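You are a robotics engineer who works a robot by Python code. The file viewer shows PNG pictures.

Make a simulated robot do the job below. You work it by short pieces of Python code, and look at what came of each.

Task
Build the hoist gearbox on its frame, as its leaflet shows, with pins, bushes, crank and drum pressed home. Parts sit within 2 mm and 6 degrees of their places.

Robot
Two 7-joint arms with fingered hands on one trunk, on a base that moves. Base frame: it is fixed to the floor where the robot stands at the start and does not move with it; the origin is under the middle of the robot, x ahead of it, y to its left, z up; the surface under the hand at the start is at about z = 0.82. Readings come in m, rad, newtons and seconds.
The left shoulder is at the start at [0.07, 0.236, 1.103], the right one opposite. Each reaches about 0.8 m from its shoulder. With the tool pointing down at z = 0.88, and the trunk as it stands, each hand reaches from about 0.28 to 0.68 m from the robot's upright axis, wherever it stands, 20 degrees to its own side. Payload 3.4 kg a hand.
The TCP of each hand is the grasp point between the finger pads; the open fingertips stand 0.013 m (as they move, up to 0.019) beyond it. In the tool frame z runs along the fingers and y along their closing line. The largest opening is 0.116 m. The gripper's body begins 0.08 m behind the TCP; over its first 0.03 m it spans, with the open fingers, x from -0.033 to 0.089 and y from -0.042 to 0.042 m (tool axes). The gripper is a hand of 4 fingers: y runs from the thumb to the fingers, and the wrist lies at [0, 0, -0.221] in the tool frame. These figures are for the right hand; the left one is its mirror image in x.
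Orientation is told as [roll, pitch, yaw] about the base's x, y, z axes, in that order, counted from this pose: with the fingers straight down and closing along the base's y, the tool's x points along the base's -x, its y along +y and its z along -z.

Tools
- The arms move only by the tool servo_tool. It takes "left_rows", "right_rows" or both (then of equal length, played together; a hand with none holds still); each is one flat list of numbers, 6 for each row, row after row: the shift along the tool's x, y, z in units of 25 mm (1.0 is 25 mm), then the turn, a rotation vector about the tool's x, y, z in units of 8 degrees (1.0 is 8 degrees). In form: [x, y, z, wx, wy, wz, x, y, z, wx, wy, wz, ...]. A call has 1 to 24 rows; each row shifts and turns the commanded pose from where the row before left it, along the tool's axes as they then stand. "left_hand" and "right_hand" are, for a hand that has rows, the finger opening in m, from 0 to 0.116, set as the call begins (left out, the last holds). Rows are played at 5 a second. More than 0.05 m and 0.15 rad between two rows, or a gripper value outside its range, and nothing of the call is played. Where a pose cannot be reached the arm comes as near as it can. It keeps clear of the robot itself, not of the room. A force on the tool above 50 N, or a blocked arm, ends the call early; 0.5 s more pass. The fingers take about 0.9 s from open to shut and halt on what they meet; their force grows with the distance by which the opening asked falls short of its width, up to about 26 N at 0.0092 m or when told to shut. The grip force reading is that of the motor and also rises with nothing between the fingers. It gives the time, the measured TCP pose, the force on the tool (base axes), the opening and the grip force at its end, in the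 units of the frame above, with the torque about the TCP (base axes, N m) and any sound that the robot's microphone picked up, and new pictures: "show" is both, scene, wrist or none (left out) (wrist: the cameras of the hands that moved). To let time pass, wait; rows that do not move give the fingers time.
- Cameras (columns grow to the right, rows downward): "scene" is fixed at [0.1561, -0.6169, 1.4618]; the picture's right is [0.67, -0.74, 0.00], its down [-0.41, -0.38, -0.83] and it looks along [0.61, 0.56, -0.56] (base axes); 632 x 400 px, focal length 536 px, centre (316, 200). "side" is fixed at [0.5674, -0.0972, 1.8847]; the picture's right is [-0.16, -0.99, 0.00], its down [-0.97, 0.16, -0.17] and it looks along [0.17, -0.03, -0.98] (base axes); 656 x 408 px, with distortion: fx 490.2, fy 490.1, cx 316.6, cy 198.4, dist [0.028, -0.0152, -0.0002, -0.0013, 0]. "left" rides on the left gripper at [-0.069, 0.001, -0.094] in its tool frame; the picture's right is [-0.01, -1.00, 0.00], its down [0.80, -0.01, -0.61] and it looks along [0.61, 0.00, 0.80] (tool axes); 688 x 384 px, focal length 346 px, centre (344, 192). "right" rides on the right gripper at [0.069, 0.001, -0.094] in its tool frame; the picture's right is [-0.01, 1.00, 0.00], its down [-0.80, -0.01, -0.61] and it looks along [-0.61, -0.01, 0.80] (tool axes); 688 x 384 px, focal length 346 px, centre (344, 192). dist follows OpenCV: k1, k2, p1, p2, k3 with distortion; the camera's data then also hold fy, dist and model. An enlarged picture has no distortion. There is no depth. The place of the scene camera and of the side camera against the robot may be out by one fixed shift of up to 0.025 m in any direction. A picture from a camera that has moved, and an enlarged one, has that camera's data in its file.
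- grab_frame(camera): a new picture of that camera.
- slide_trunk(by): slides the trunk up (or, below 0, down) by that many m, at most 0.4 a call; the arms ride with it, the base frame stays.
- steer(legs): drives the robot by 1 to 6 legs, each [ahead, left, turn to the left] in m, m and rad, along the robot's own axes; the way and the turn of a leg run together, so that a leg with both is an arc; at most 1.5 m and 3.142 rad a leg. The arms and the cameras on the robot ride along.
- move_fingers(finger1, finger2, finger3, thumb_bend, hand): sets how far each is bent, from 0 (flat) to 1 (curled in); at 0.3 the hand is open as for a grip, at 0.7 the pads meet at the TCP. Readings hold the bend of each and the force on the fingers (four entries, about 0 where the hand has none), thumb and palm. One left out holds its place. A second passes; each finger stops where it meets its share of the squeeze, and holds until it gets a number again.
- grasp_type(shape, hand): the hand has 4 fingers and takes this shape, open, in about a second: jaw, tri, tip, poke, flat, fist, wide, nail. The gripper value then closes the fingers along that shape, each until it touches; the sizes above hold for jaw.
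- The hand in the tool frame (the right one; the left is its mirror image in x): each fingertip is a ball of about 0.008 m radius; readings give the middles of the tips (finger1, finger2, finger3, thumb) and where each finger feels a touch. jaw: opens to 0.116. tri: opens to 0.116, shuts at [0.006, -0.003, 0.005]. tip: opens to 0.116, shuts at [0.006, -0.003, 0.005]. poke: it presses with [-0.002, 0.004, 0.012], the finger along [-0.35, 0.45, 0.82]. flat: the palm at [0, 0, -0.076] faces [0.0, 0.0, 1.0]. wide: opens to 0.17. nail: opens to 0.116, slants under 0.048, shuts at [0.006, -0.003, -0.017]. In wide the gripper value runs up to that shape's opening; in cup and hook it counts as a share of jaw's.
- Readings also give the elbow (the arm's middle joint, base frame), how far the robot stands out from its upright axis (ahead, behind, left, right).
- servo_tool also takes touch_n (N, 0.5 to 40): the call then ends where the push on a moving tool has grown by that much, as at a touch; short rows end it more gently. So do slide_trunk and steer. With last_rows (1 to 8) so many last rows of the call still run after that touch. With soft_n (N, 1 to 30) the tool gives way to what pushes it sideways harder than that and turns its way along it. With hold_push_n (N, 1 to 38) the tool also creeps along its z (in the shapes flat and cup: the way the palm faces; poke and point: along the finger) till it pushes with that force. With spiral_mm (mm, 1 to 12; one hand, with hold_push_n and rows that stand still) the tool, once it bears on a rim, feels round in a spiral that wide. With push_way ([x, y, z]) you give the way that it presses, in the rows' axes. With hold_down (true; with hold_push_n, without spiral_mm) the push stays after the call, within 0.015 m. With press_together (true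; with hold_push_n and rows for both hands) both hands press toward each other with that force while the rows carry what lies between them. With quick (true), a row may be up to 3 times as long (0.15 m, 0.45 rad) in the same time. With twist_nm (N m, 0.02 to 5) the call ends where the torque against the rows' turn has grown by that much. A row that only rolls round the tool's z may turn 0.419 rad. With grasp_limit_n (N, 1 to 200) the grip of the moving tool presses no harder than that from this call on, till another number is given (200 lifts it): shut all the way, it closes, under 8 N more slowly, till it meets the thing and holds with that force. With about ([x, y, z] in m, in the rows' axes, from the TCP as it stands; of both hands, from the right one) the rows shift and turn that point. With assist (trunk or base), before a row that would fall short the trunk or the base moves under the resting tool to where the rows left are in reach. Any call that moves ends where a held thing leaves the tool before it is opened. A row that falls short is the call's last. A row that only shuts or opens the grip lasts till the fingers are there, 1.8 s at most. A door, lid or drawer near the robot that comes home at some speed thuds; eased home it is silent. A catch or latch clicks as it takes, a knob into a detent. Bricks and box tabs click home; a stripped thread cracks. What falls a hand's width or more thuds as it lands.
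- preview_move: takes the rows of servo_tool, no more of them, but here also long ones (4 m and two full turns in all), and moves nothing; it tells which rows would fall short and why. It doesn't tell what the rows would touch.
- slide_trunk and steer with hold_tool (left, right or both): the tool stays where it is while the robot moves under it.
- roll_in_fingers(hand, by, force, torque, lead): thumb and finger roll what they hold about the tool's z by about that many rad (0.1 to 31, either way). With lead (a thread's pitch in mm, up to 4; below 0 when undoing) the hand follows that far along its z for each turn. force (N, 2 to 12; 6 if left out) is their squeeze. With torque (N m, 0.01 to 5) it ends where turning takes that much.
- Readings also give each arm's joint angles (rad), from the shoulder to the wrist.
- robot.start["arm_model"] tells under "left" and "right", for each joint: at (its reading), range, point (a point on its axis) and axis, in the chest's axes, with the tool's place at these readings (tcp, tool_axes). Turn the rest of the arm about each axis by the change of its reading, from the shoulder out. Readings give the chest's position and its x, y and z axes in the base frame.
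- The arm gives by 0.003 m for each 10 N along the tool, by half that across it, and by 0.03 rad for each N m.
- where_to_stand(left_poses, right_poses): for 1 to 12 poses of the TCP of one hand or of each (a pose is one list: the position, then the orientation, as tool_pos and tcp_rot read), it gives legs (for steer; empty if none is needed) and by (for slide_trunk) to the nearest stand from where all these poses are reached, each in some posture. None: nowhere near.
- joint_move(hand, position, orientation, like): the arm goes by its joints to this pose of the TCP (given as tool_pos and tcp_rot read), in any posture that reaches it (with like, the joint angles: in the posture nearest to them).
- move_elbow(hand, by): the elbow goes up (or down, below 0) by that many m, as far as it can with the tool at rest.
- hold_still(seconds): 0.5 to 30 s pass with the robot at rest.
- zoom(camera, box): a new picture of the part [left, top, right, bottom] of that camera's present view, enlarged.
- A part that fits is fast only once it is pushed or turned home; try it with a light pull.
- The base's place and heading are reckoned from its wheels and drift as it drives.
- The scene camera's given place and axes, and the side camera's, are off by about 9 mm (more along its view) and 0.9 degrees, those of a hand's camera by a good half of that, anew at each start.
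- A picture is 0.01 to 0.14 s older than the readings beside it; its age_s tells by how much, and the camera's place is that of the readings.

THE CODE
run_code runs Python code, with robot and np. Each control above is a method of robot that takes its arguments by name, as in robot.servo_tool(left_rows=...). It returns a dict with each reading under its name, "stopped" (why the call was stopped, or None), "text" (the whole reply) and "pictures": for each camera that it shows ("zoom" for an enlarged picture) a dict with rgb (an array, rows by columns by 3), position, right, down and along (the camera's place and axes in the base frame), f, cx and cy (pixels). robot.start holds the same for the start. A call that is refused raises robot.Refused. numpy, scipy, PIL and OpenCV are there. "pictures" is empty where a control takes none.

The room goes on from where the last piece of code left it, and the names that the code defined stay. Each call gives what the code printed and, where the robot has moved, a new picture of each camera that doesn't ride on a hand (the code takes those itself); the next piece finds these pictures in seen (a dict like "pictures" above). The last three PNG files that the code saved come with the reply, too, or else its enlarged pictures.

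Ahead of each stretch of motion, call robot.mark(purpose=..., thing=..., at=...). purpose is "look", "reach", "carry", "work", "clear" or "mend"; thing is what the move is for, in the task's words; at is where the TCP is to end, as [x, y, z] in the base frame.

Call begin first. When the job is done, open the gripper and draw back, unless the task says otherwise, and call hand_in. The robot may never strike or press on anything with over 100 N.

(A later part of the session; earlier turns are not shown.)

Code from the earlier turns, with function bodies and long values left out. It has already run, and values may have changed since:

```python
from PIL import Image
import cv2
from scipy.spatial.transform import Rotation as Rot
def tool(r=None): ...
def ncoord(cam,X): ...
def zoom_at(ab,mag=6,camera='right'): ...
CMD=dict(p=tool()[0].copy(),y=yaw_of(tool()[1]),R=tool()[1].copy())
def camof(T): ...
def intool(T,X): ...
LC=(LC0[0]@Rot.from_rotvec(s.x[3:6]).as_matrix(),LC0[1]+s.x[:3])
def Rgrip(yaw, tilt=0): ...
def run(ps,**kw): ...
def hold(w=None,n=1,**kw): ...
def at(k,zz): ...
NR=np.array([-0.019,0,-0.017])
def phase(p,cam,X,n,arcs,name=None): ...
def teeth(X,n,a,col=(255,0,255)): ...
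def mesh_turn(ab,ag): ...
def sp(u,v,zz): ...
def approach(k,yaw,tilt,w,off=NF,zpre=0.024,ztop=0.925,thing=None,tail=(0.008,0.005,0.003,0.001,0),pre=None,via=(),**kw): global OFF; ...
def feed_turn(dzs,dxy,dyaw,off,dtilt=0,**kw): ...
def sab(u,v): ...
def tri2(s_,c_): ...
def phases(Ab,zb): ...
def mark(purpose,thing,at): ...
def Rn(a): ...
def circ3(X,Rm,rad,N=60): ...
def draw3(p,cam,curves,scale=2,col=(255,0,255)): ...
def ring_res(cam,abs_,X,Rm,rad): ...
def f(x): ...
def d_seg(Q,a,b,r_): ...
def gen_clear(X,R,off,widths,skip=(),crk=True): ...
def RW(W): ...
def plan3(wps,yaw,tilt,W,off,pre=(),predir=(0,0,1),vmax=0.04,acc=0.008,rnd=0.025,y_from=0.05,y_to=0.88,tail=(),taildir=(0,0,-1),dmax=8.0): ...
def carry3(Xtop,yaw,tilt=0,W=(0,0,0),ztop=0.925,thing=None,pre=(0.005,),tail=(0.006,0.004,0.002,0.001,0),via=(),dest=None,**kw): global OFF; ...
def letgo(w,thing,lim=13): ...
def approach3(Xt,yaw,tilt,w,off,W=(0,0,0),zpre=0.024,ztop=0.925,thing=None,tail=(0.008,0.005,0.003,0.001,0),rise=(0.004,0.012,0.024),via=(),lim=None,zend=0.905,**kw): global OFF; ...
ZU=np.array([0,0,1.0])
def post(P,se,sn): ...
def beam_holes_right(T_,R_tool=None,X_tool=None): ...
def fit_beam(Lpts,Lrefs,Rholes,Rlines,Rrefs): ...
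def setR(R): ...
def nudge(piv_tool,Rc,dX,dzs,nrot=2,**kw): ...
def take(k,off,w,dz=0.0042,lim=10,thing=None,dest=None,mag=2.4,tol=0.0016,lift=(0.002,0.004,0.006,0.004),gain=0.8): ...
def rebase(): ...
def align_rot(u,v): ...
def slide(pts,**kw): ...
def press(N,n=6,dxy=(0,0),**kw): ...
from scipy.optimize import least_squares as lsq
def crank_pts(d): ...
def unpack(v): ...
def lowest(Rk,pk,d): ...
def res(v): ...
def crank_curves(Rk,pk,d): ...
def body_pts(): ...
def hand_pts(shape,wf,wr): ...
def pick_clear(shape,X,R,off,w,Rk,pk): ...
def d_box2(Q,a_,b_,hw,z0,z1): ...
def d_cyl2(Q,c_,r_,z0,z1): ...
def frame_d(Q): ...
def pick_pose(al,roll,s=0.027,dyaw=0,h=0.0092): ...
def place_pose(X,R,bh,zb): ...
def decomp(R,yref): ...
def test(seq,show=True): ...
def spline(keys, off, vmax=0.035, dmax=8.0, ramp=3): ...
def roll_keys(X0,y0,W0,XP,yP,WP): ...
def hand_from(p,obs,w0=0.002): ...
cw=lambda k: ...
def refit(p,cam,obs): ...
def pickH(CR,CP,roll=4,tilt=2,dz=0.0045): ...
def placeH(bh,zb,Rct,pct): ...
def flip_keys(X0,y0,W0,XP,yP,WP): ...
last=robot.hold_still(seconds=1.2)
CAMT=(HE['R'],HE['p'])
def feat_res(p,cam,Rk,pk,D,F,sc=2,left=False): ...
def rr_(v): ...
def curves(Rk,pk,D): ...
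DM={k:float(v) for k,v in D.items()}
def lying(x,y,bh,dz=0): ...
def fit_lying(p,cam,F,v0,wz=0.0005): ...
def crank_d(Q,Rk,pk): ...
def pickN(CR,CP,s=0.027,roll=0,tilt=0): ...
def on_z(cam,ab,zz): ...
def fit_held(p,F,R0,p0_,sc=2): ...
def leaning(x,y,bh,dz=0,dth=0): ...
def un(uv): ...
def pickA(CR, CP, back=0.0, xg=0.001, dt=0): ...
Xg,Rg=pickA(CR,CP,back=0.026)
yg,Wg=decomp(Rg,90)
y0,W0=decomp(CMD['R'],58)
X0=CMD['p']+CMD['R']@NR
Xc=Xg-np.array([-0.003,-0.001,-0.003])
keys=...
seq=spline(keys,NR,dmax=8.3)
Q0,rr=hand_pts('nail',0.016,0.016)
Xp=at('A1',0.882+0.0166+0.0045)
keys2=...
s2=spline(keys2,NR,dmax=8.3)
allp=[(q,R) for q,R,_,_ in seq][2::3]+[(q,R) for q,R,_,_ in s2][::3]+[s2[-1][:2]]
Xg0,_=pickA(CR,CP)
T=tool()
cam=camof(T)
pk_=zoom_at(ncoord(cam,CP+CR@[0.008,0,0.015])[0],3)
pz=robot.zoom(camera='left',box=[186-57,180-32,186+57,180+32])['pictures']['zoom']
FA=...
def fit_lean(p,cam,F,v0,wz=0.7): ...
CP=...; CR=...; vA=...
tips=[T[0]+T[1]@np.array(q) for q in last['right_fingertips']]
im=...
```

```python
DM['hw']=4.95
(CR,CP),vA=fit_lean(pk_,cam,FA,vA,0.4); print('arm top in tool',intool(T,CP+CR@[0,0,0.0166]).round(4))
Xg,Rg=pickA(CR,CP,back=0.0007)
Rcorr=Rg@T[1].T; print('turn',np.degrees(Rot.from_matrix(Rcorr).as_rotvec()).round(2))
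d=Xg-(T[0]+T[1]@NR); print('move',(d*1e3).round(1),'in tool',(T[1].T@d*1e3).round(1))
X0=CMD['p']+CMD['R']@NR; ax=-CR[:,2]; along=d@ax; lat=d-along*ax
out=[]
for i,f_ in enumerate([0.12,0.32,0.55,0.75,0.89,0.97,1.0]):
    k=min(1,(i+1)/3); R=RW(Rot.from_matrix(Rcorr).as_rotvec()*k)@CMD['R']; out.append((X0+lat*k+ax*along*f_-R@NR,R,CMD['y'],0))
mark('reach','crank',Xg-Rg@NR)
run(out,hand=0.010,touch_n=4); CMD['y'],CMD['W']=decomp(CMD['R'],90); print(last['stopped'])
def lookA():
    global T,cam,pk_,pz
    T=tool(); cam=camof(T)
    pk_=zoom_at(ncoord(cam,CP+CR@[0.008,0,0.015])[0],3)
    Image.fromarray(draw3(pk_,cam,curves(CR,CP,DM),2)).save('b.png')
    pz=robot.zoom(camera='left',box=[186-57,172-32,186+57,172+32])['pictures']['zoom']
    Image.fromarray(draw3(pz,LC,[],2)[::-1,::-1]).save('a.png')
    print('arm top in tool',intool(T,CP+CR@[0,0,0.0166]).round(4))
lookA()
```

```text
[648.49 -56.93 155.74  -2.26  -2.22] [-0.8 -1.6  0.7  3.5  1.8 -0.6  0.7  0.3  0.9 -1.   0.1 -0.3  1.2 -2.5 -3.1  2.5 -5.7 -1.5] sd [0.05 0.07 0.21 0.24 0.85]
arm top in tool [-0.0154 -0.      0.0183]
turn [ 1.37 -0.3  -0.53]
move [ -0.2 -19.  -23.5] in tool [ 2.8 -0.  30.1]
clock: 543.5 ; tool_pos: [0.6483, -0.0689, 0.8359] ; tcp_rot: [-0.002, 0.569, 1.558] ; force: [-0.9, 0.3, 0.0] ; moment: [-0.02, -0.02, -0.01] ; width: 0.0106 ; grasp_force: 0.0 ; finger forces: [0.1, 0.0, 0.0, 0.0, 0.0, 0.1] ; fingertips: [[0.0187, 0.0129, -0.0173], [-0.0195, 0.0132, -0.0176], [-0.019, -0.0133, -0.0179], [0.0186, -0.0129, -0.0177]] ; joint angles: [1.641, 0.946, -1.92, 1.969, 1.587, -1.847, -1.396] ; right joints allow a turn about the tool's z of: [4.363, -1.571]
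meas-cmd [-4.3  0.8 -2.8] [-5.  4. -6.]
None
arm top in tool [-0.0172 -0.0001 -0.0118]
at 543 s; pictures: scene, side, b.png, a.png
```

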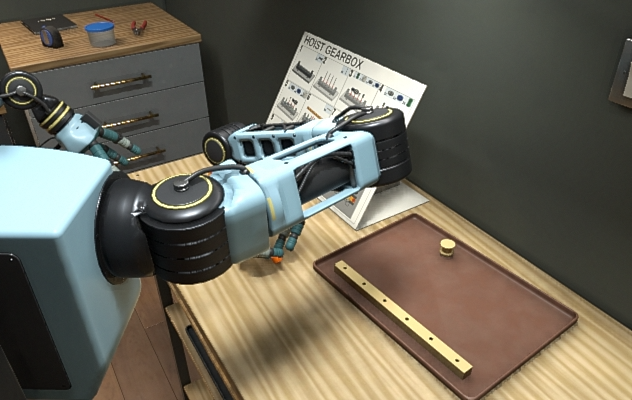

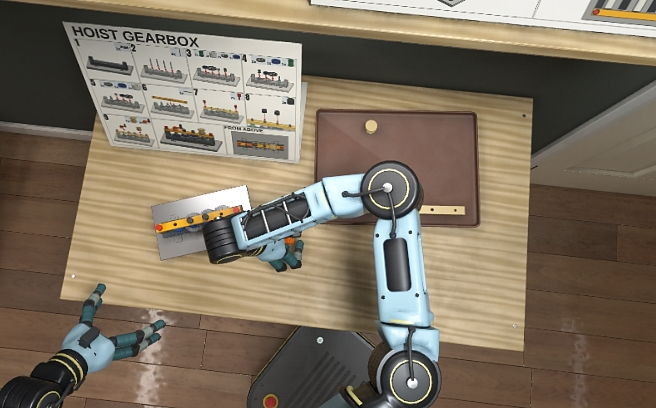

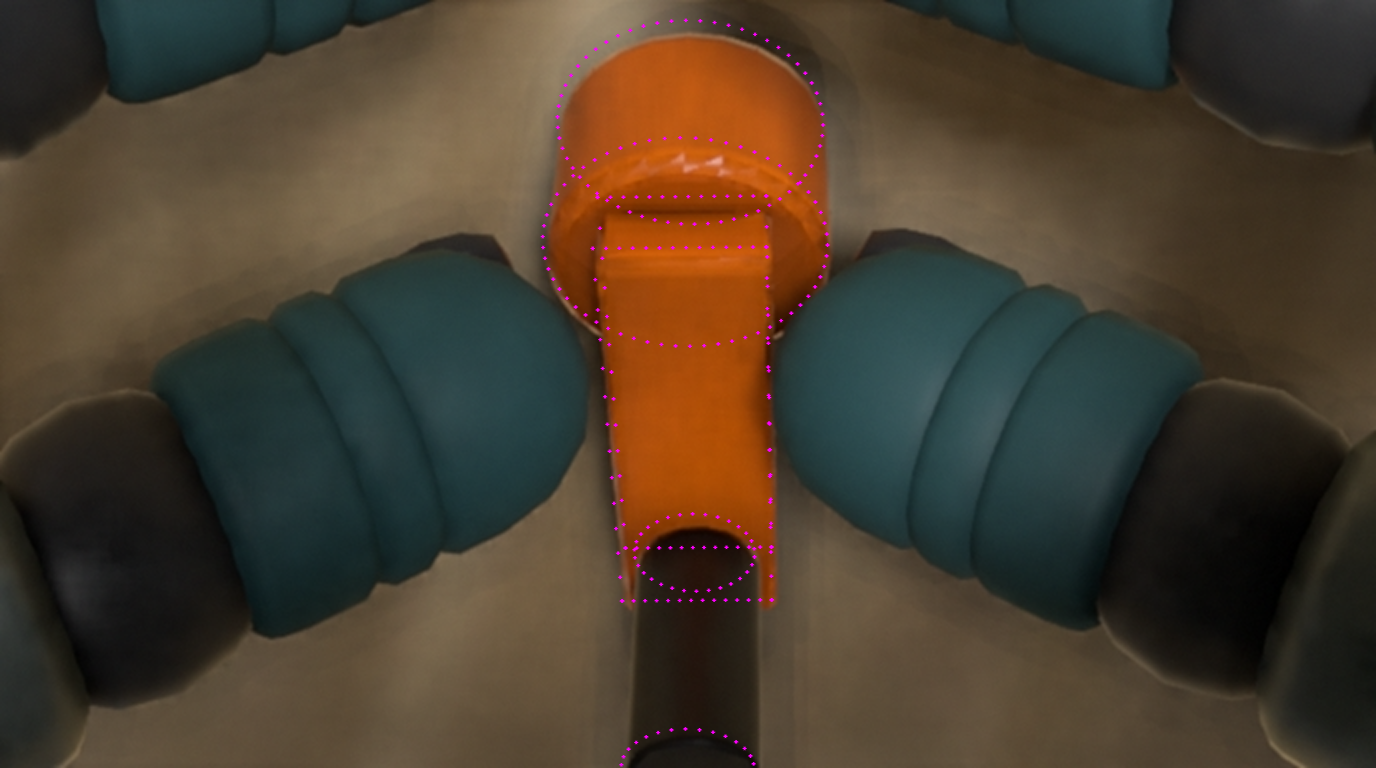

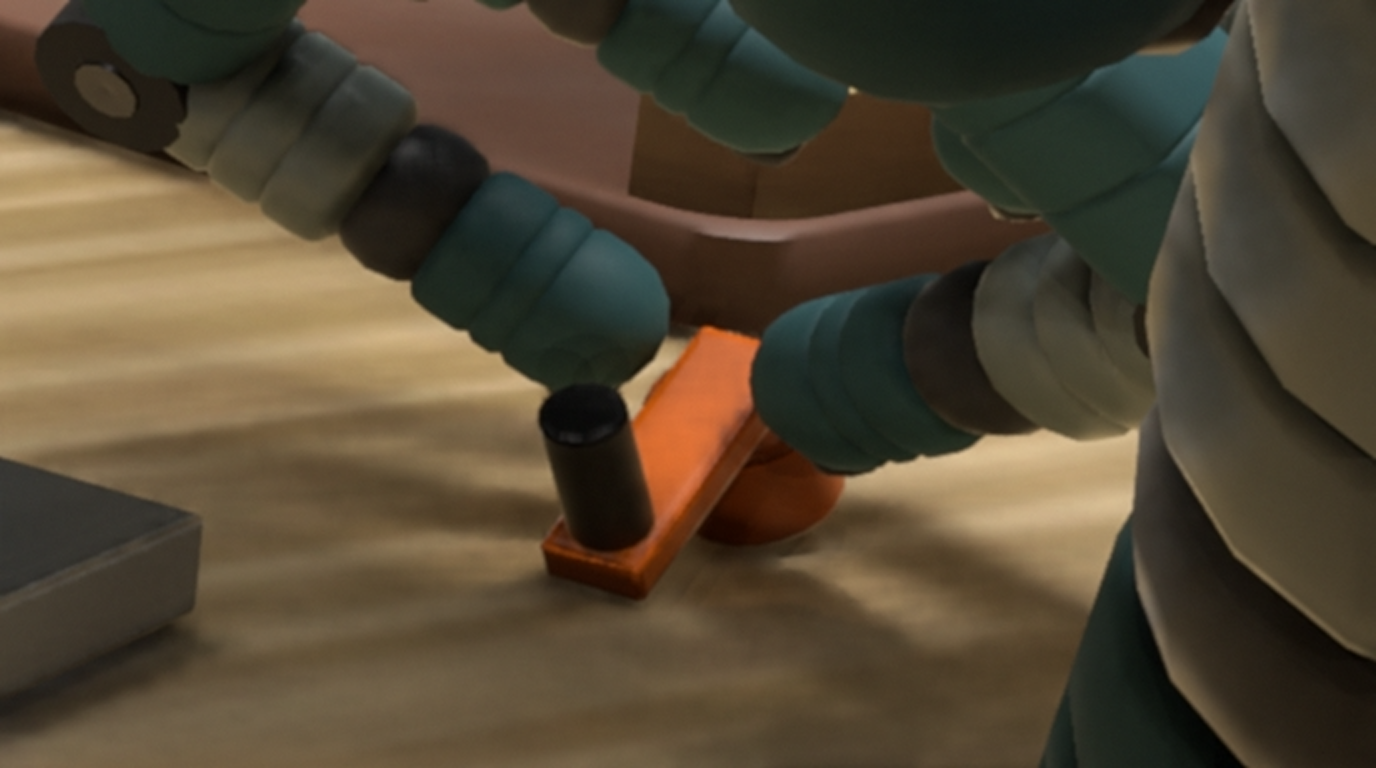

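```python
FB=[('hub',(553,180)),('hub',(827,180)),('hubbot',(690,35)),('hubbot',(610,61)),('hubbot',(775,61)),('ru1',(771,261)),('rl1',(595,261)),('ru0',(767,212)),('rl0',(604,213)),('ru1-fu1',(774,520)),('rl1-fl1',(614,520)),('knob',(634,660)),('knob',(759,660)),('knobtip',(695,738))]
(CRb,CPb),vB=fit_lean(pk_,cam,FB,vA,0.5); print('arm top in tool',intool(T,CPb+CRb@[0,0,0.0166]).round(4))
Image.fromarray(draw3(pk_,cam,curves(CRb,CPb,DM)+[],2)).save('b.png')
def ballcirc(cam_,q,r=0.008):
    n=q-cam_[1]; n/=np.linalg.norm(n); a=np.cross(n,ZU); a/=np.linalg.norm(a); return circ3(q,np.column_stack([a,np.cross(n,a),n]),r)
tips=[T[0]+T[1]@np.array(q) for q in last['right_fingertips']]
# shift the model in the left picture so that the crank matches, then see how the tips match
FL2=[('ru1',(760,337)),('rl1',(704,326))][1:]+[('fu0',(642,600)),('fl0',(549,574)),('fl1',(541,546)),('kt',(583,414))]
u=(CPb-LC[1])/np.linalg.norm(CPb-LC[1]); a=np.cross(u,ZU); a/=np.linalg.norm(a); b=np.cross(a,u)
s=lsq(lambda v:np.array(feat_res(pz,LC,CRb,CPb+(a*v[0]+b*v[1])*1e-3,DM,FL2,left=True)),[0,0]); print(s.x.round(2),s.fun.round(1)); sh=(a*s.x[0]+b*s.x[1])*1e-3
im=draw3(pz,LC,curves(CRb,CPb+sh,DM)+[ballcirc(LC,q+sh) for q in tips],2)
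Image.fromarray(im[::-1,::-1]).save('a.png')
Image.fromarray(draw3(pk_,cam,curves(CRb,CPb,DM)+[ballcirc(cam,q) for q in tips],2)).save('b.png')
```

```text
[648.35 -56.05 156.12  -2.32  -1.64] [ 0.6  0.1  0.4  2.5  1.1 -0.6  0.6  0.2  1.3  0.6 -0.3 -1.2  0.  -0.1  2.7 -3.4 -2.   2.2 -4.6 -1.1] sd [0.05 0.09 0.22 0.24 0.82]
arm top in tool [-0.0181  0.0001 -0.0122]
[-1.5   1.17] [ 0.3  1.5 -1.9 -2.6  0.6 -0.6  1.   0.6  0.2  1.1]
at 543 s; pictures: a.png, b.png
```

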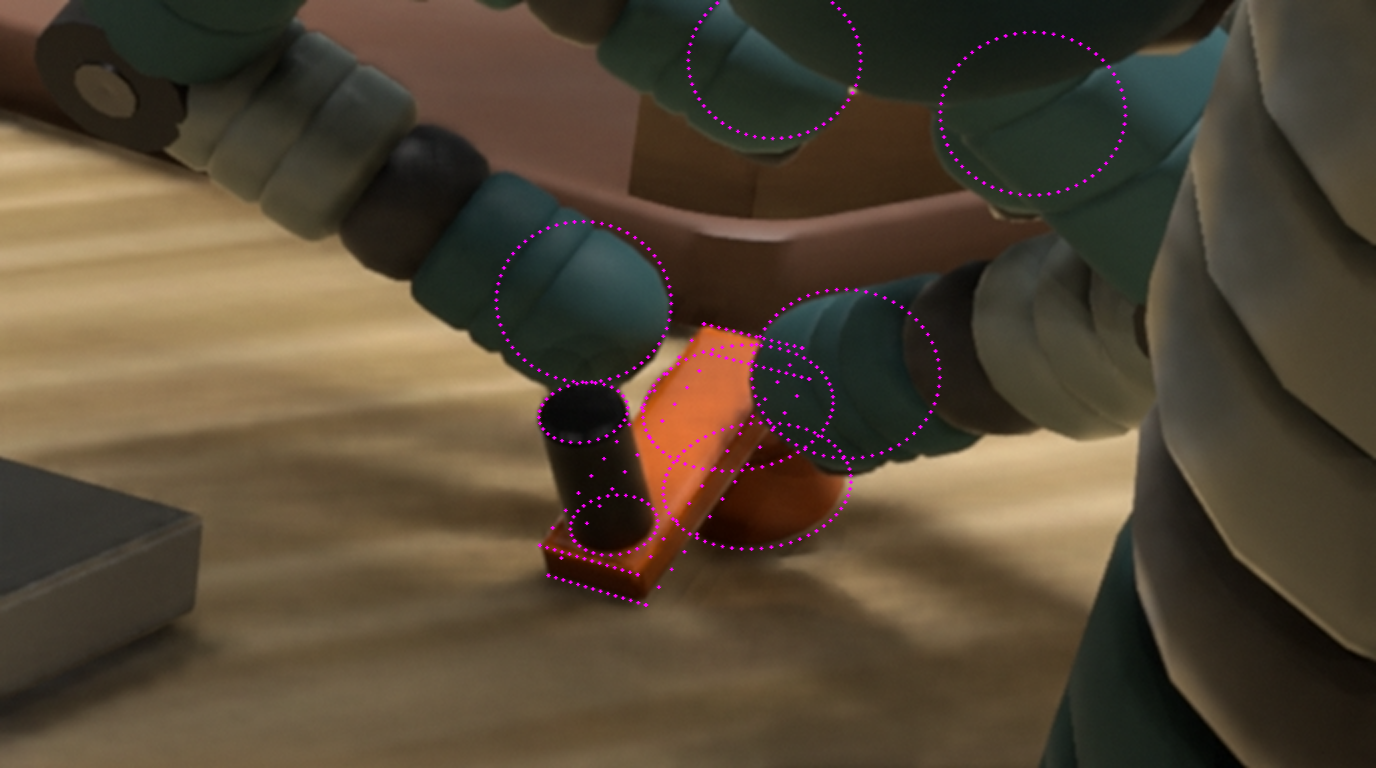

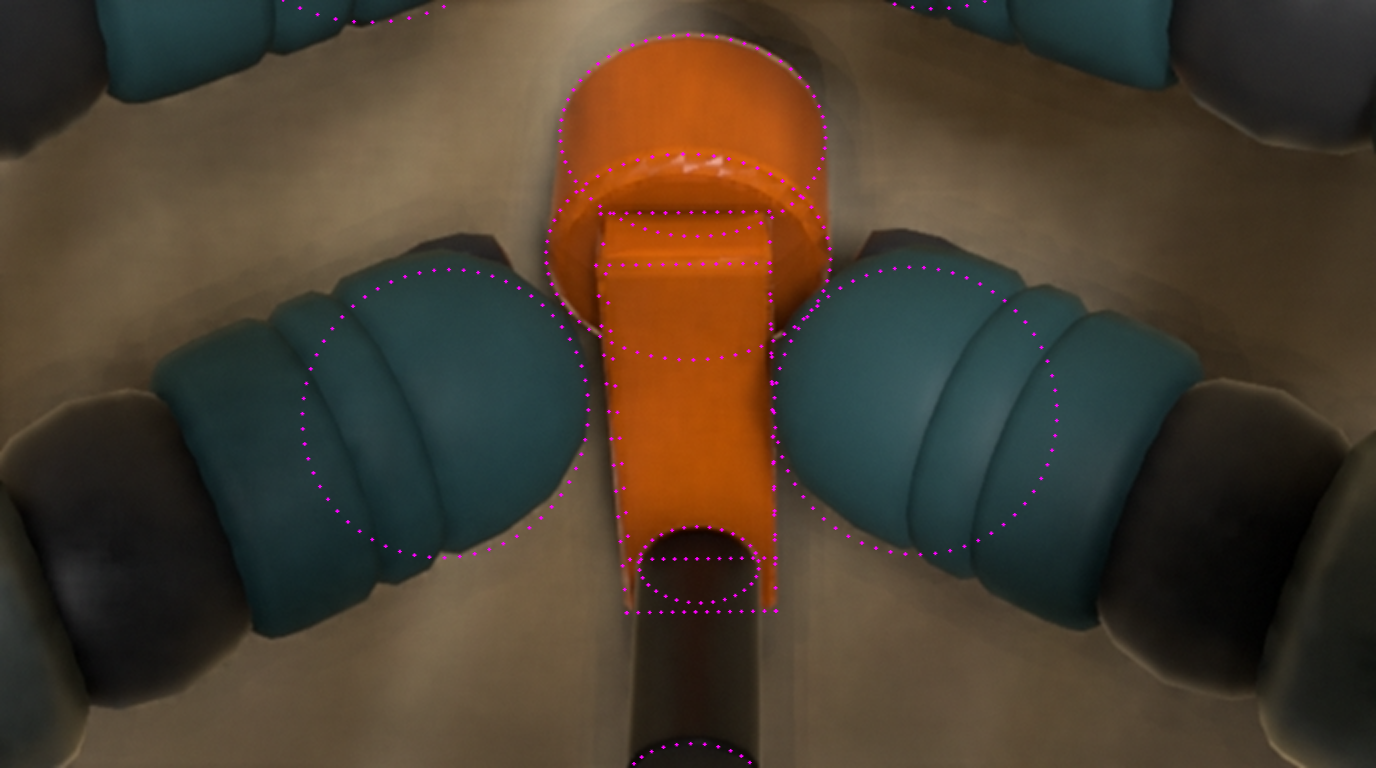

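```python
CR,CP,vA=CRb,CPb,vB
d=CMD['R']@np.array([0,0.0003,-0.0005])
run([(CMD['p']+d,CMD['R'],CMD['y'],0)]*4,hand=0.0,grasp_limit_n=5)
lookA()
```

```text
clock: 544.6 ; tool_pos: [0.6485, -0.0686, 0.8368] ; tcp_rot: [-0.004, 0.569, 1.558] ; force: [0.3, 0.1, 1.2] ; mean force: [0.0, 0.22, 1.19] ; moment: [0.0, 0.0, -0.02] ; width: 0.0005 ; grasp_force: 4.8 ; finger forces: [0.1, 4.3, 3.8, 0.0, 0.0, 0.0] ; fingertips: [[0.0193, 0.0058, -0.0191], [-0.0193, 0.0087, -0.0177], [-0.0192, -0.0078, -0.0178], [0.0188, -0.0077, -0.0186]] ; touch: [-, [-0.0191, 0.0045, -0.0099], [-0.0182, -0.0049, -0.0098], -] ; joint angles: [1.642, 0.946, -1.918, 1.972, 1.588, -1.848, -1.395] ; right joints allow a turn about the tool's z of: [4.363, -1.571]
meas-cmd [-3.8  0.9 -2.3] [-5.  2. -5.]
arm top in tool [-0.0183  0.0003 -0.0113]
at 545 s; pictures: scene, side, b.png, a.png
```

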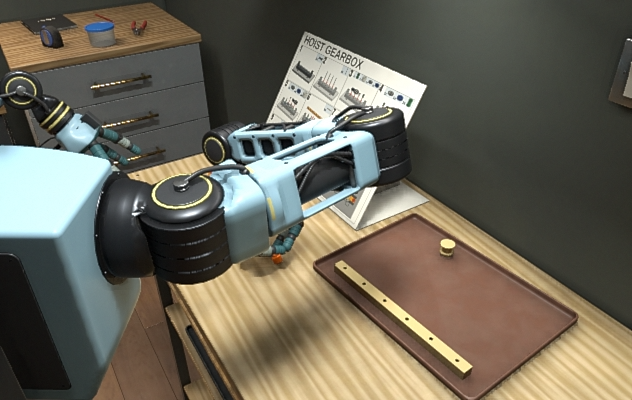

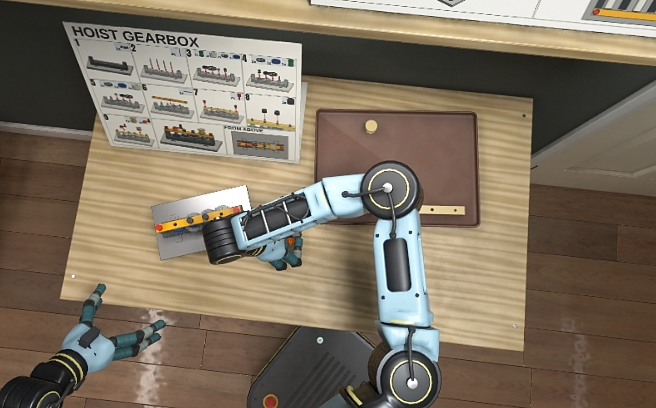

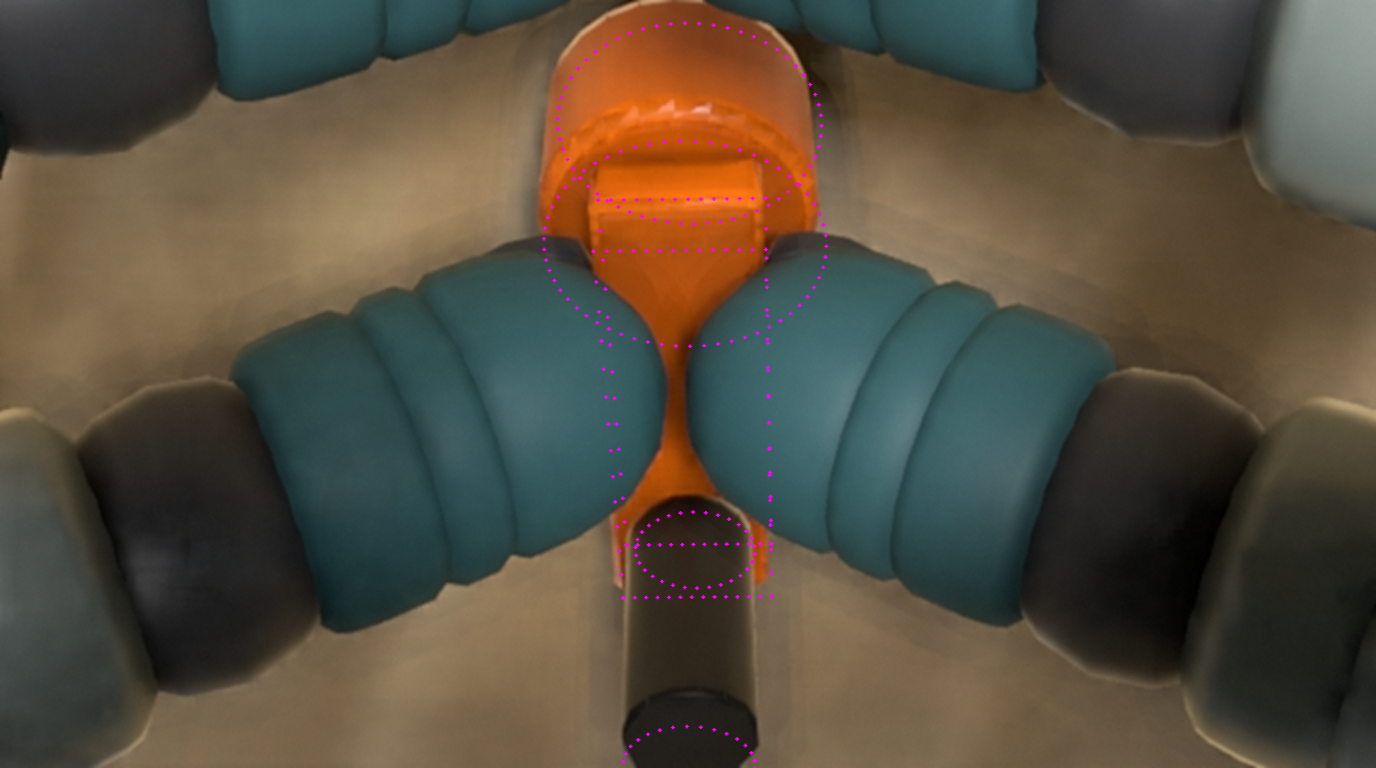

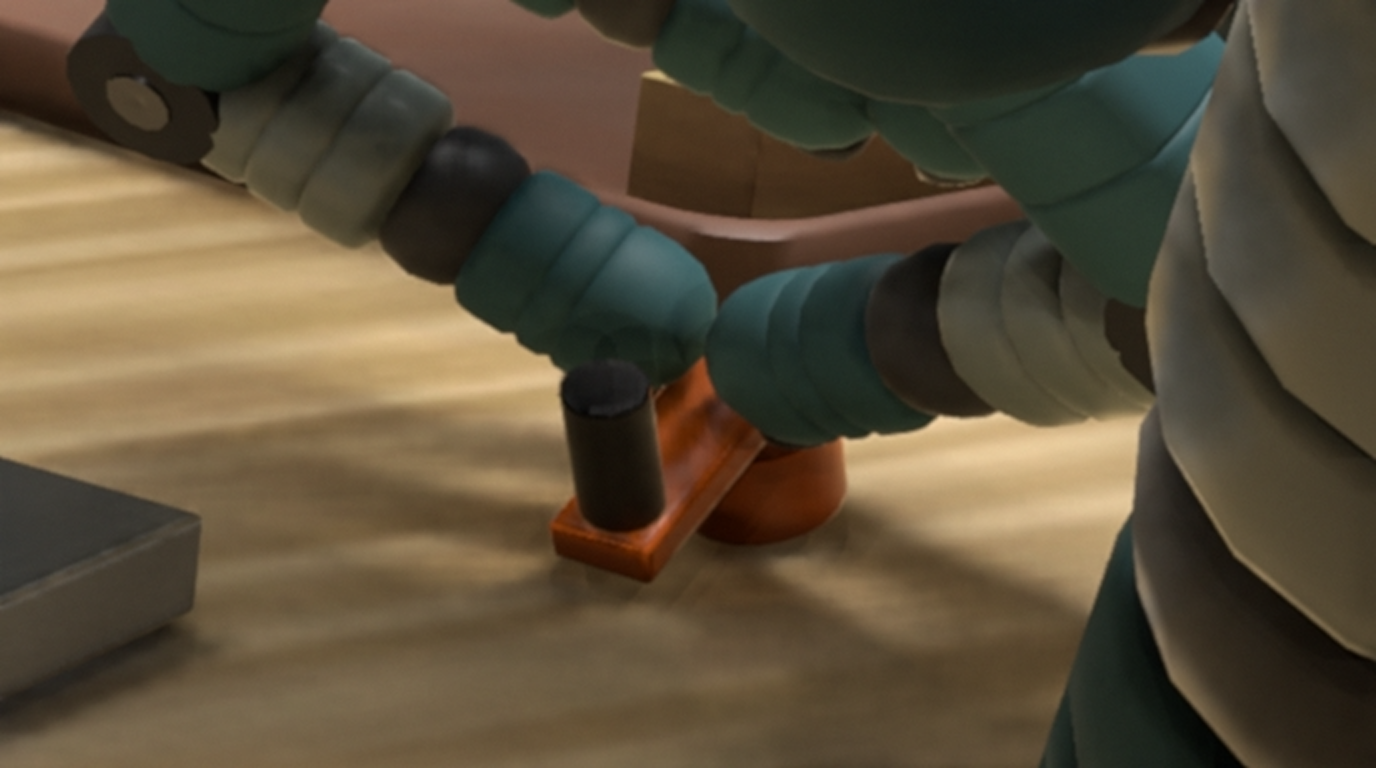

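```python
mark('carry','crank',tool()[0]+[0,0,0.012])
slide([[0,0,-0.002],[0,0,-0.006],[0,0,-0.011],[0,0,-0.014]]); print(last['stopped'])
pa=zoom_at((-0.03,0.16),2.6)
hold(n=6)
pb=zoom_at((-0.03,0.16),2.6)
A_=cv2.resize(pa['rgb'],None,fx=2,fy=2,interpolation=cv2.INTER_CUBIC); B_=cv2.resize(pb['rgb'],None,fx=2,fy=2,interpolation=cv2.INTER_CUBIC)
Image.fromarray(np.hstack([A_[:,344:1032],B_[:,344:1032]])).save('c.png')
Image.fromarray(B_).save('b.png')
T=tool(); cam=camof(T)
pz=robot.zoom(camera='left',box=[186-57,180-32,186+57,180+32])['pictures']['zoom']
Image.fromarray(draw3(pz,LC,[],2)[::-1,::-1]).save('a.png')
```

```text
clock: 546.2 ; tool_pos: [0.6486, -0.0689, 0.8501] ; tcp_rot: [-0.004, 0.569, 1.558] ; force: [0.3, 0.5, 0.4] ; moment: [0.0, 0.0, 0.01] ; width: 0.0 ; grasp_force: 5.2 ; finger forces: [0.0, 3.4, 3.4, 0.0, 0.1, 0.0] ; fingertips: [[0.0188, 0.0051, -0.0181], [-0.0188, 0.0079, -0.0176], [-0.0192, -0.0078, -0.0178], [0.0194, -0.0068, -0.0184]] ; touch: [-, [-0.0196, 0.0045, -0.0086], [-0.0179, -0.0045, -0.0102], -] ; joint angles: [1.663, 0.956, -1.899, 1.984, 1.611, -1.878, -1.395] ; right joints allow a turn about the tool's z of: [4.363, -1.571]
meas-cmd [-3.7  0.6 -3. ] [-5.  2. -5.]
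None
clock: 547.4 ; tool_pos: [0.6486, -0.0689, 0.8501] ; tcp_rot: [-0.003, 0.572, 1.558] ; force: [-0.5, -0.5, 0.8] ; mean force: [-0.03, 0.07, -0.11] ; moment: [0.03, -0.01, -0.02] ; width: 0.0 ; grasp_force: 5.0 ; finger forces: [0.0, 3.4, 3.4, 0.0, 0.1, 0.1] ; fingertips: [[0.0188, 0.0051, -0.0181], [-0.0188, 0.0079, -0.0176], [-0.0192, -0.0078, -0.0178], [0.0194, -0.0068, -0.0184]] ; touch: [-, [-0.0194, 0.0047, -0.0094], [-0.0181, -0.0053, -0.0104], -] ; joint angles: [1.663, 0.956, -1.899, 1.984, 1.609, -1.878, -1.395] ; right joints allow a turn about the tool's z of: [4.363, -1.571]
meas-cmd [-3.7  0.6 -3. ] [-8.  3. -5.]
at 547 s; pictures: scene, side, c.png, b.png, a.png
```

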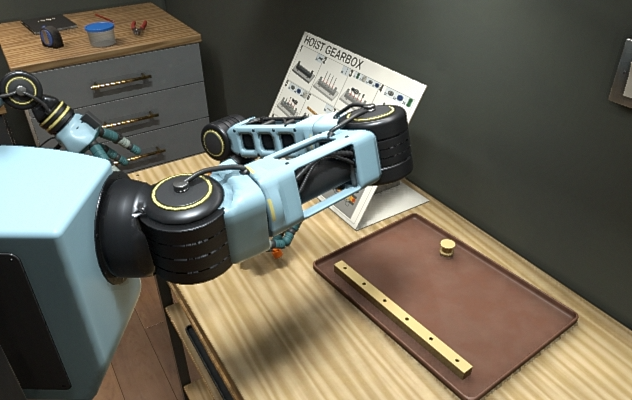

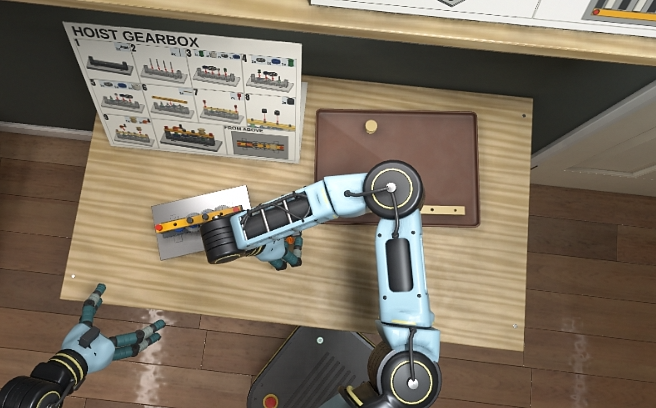

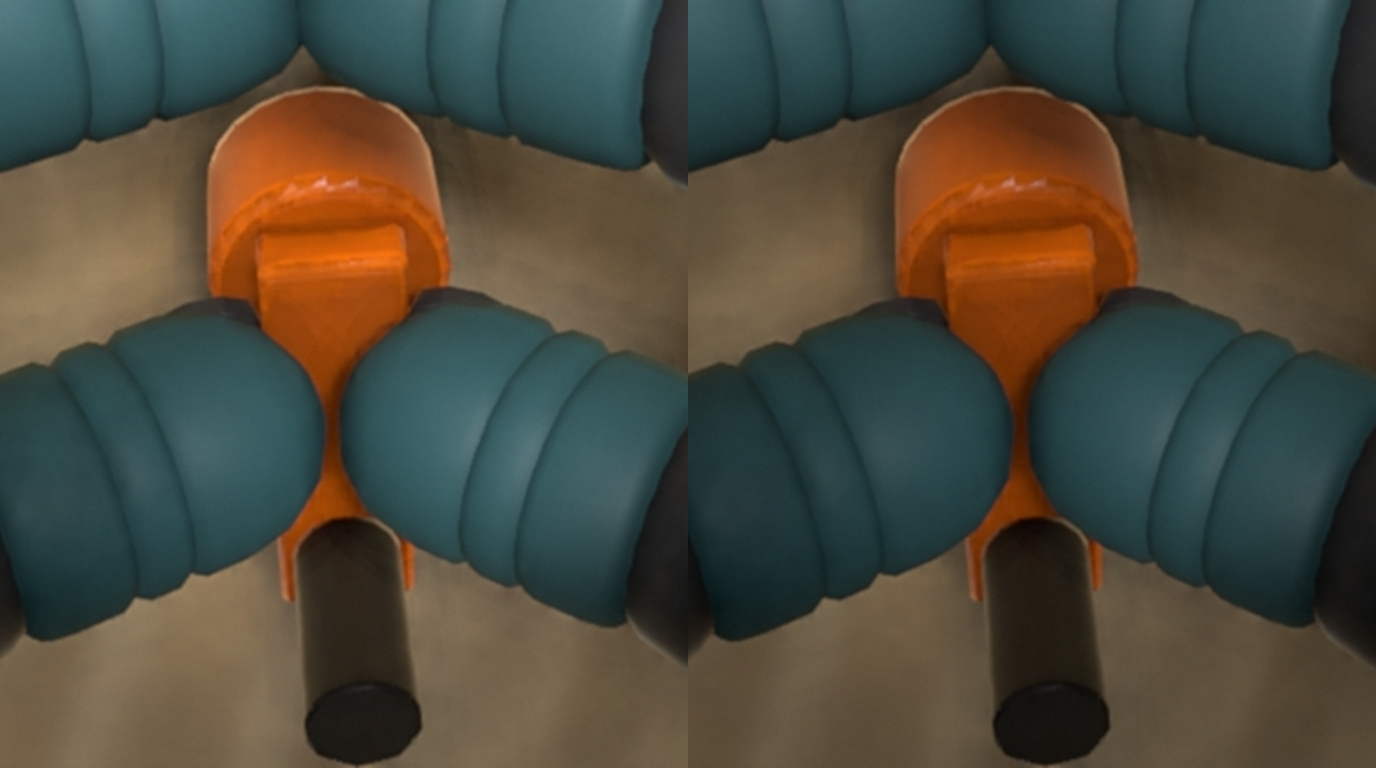

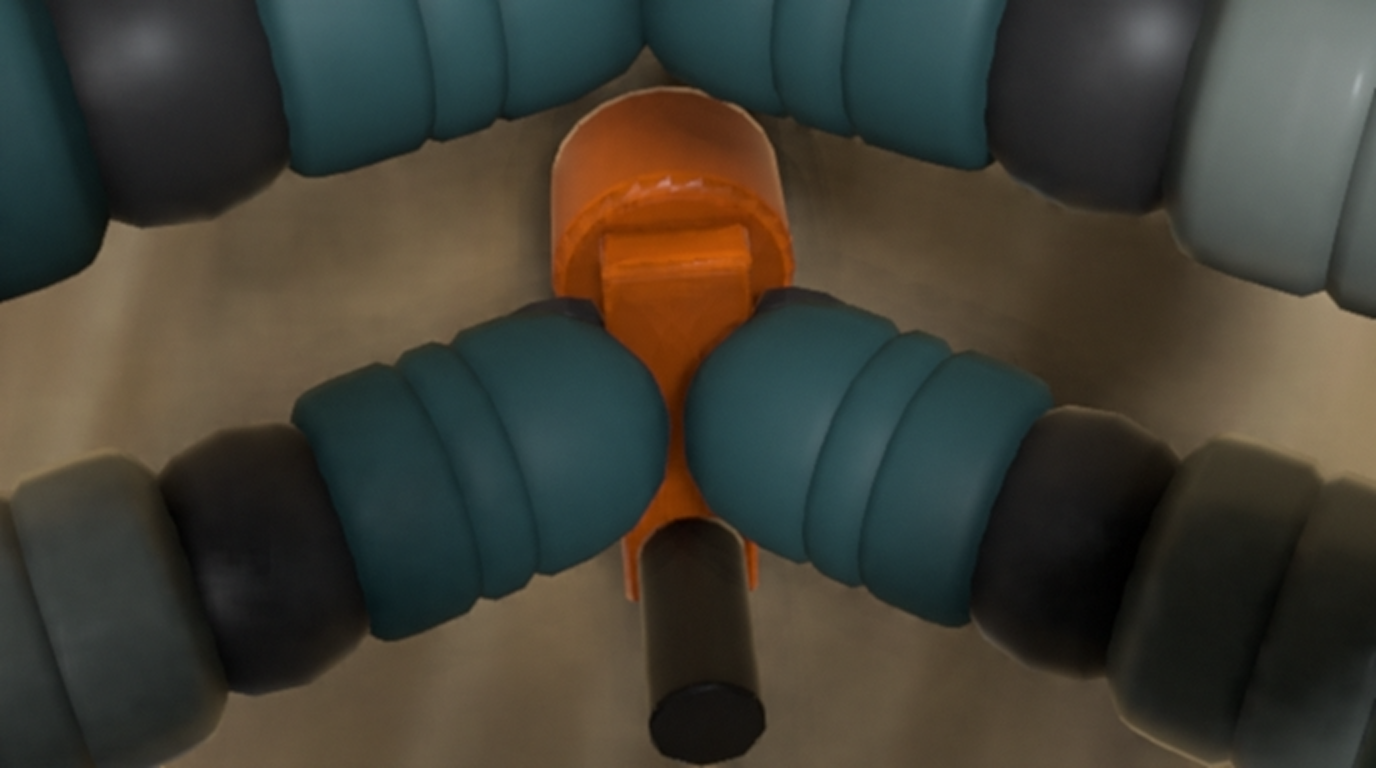

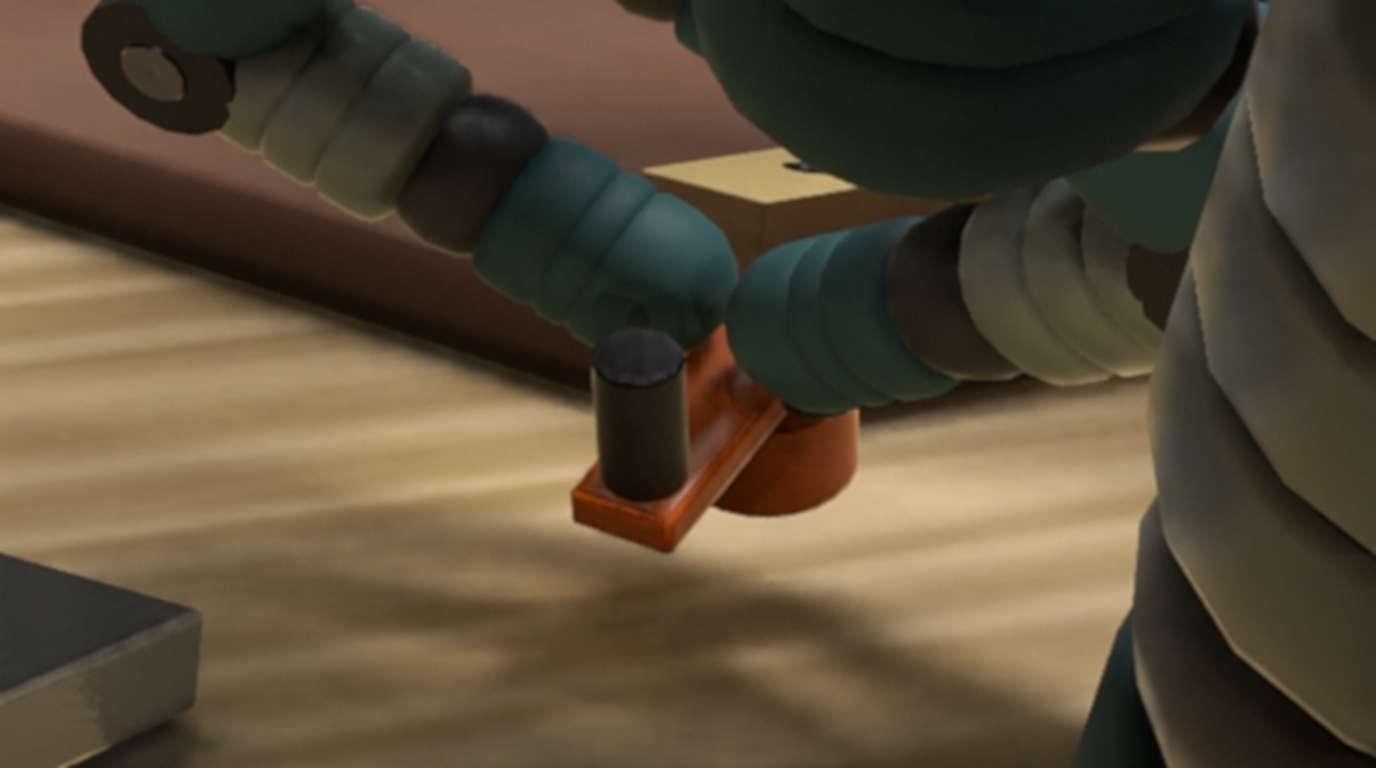

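```python
FR_=[('hub',(552,215)),('hub',(786,215)),('hubbot',(670,87)),('hubbot',(600,107)),('hubbot',(561,152)),('ru1',(751,263)),('rl1',(600,272)),('ru0',(746,224)),('rl0',(604,234)),('fu1',(760,589)),('fl1',(627,602)),('kt',(707,723)),('knob',(643,600)),('knob',(754,600))]
FL3=[('fu0',(670,554)),('fl0',(573,523)),('fl1',(570,490)),('kt',(638,358)),('knob',(597,430)),('knob',(687,430)),('hub',(859,440)),('hubbot',(775,516)),('fu0-ru0',(745,470))]
def fit2(pr,FR_,pl,FL_,T,R0,p0_,wl=0.6):
    u=(T[0]-LC[1])/np.linalg.norm(T[0]-LC[1]); a=np.cross(u,ZU); a/=np.linalg.norm(a); b=np.cross(a,u)
    def r(v):
        R=RW(v[3:6]*0.01)@R0; p=p0_+v[:3]*1e-3
        return np.r_[feat_res(pr,CAMT,R,p,DM,FR_),wl*np.array(feat_res(pl,LC,T[1]@R,T[0]+T[1]@p+(a*v[6]+b*v[7])*1e-3,DM,FL_,left=True)),((p+R@[0.003,0,0.0166])[2]+0.0108)/0.0004]
    s=lsq(r,np.zeros(8)); print(s.x.round(2),s.fun.round(1)); print('sd',np.sqrt(np.diag(np.linalg.inv(s.jac.T@s.jac))).round(2)); v=s.x
    return RW(v[3:6]*0.01)@R0,p0_+v[:3]*1e-3,(a*v[6]+b*v[7])*1e-3
Rct,pct,sh=fit2(pb,FR_,pz,FL3,T,np.diag([-1.,1,-1]),np.array([-0.017,0,0.006]))
print(Rct.round(3),pct.round(4),'top',(pct+Rct@[0,0,0.0166]).round(4))
Image.fromarray(draw3(pb,CAMT,curves(Rct,pct,DM),2)).save('b.png')
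Image.fromarray(draw3(pz,LC,curves(T[1]@Rct,T[0]+T[1]@pct+sh,DM),2)[::-1,::-1]).save('a.png')
```

```text
[-0.55 -1.49  0.97  9.81 -7.11 -0.74 -1.19  1.14] [-0.4 -1.4  0.7  0.1  1.2  0.  -0.8  1.   0.4 -0.5 -0.7 -1.3 -0.1  0.1  0.6  1.4  0.2  1.3  1.  -1.4 -0.5 -0.7 -1.3  0.3 -0.3  0.2 -0.6  0.4  0.3 -1.6 -1.5
 -1.4  0.2  1.8  2.7]
sd [0.22 0.06 0.22 0.54 0.54 0.42 0.08 0.31]
[[-0.997  0.004  0.071]
 [ 0.011  0.995  0.098]
 [-0.071  0.098 -0.993]] [-0.0175 -0.0015  0.007 ] top [-0.0164  0.0001 -0.0095]
at 547 s; pictures: b.png, a.png
```

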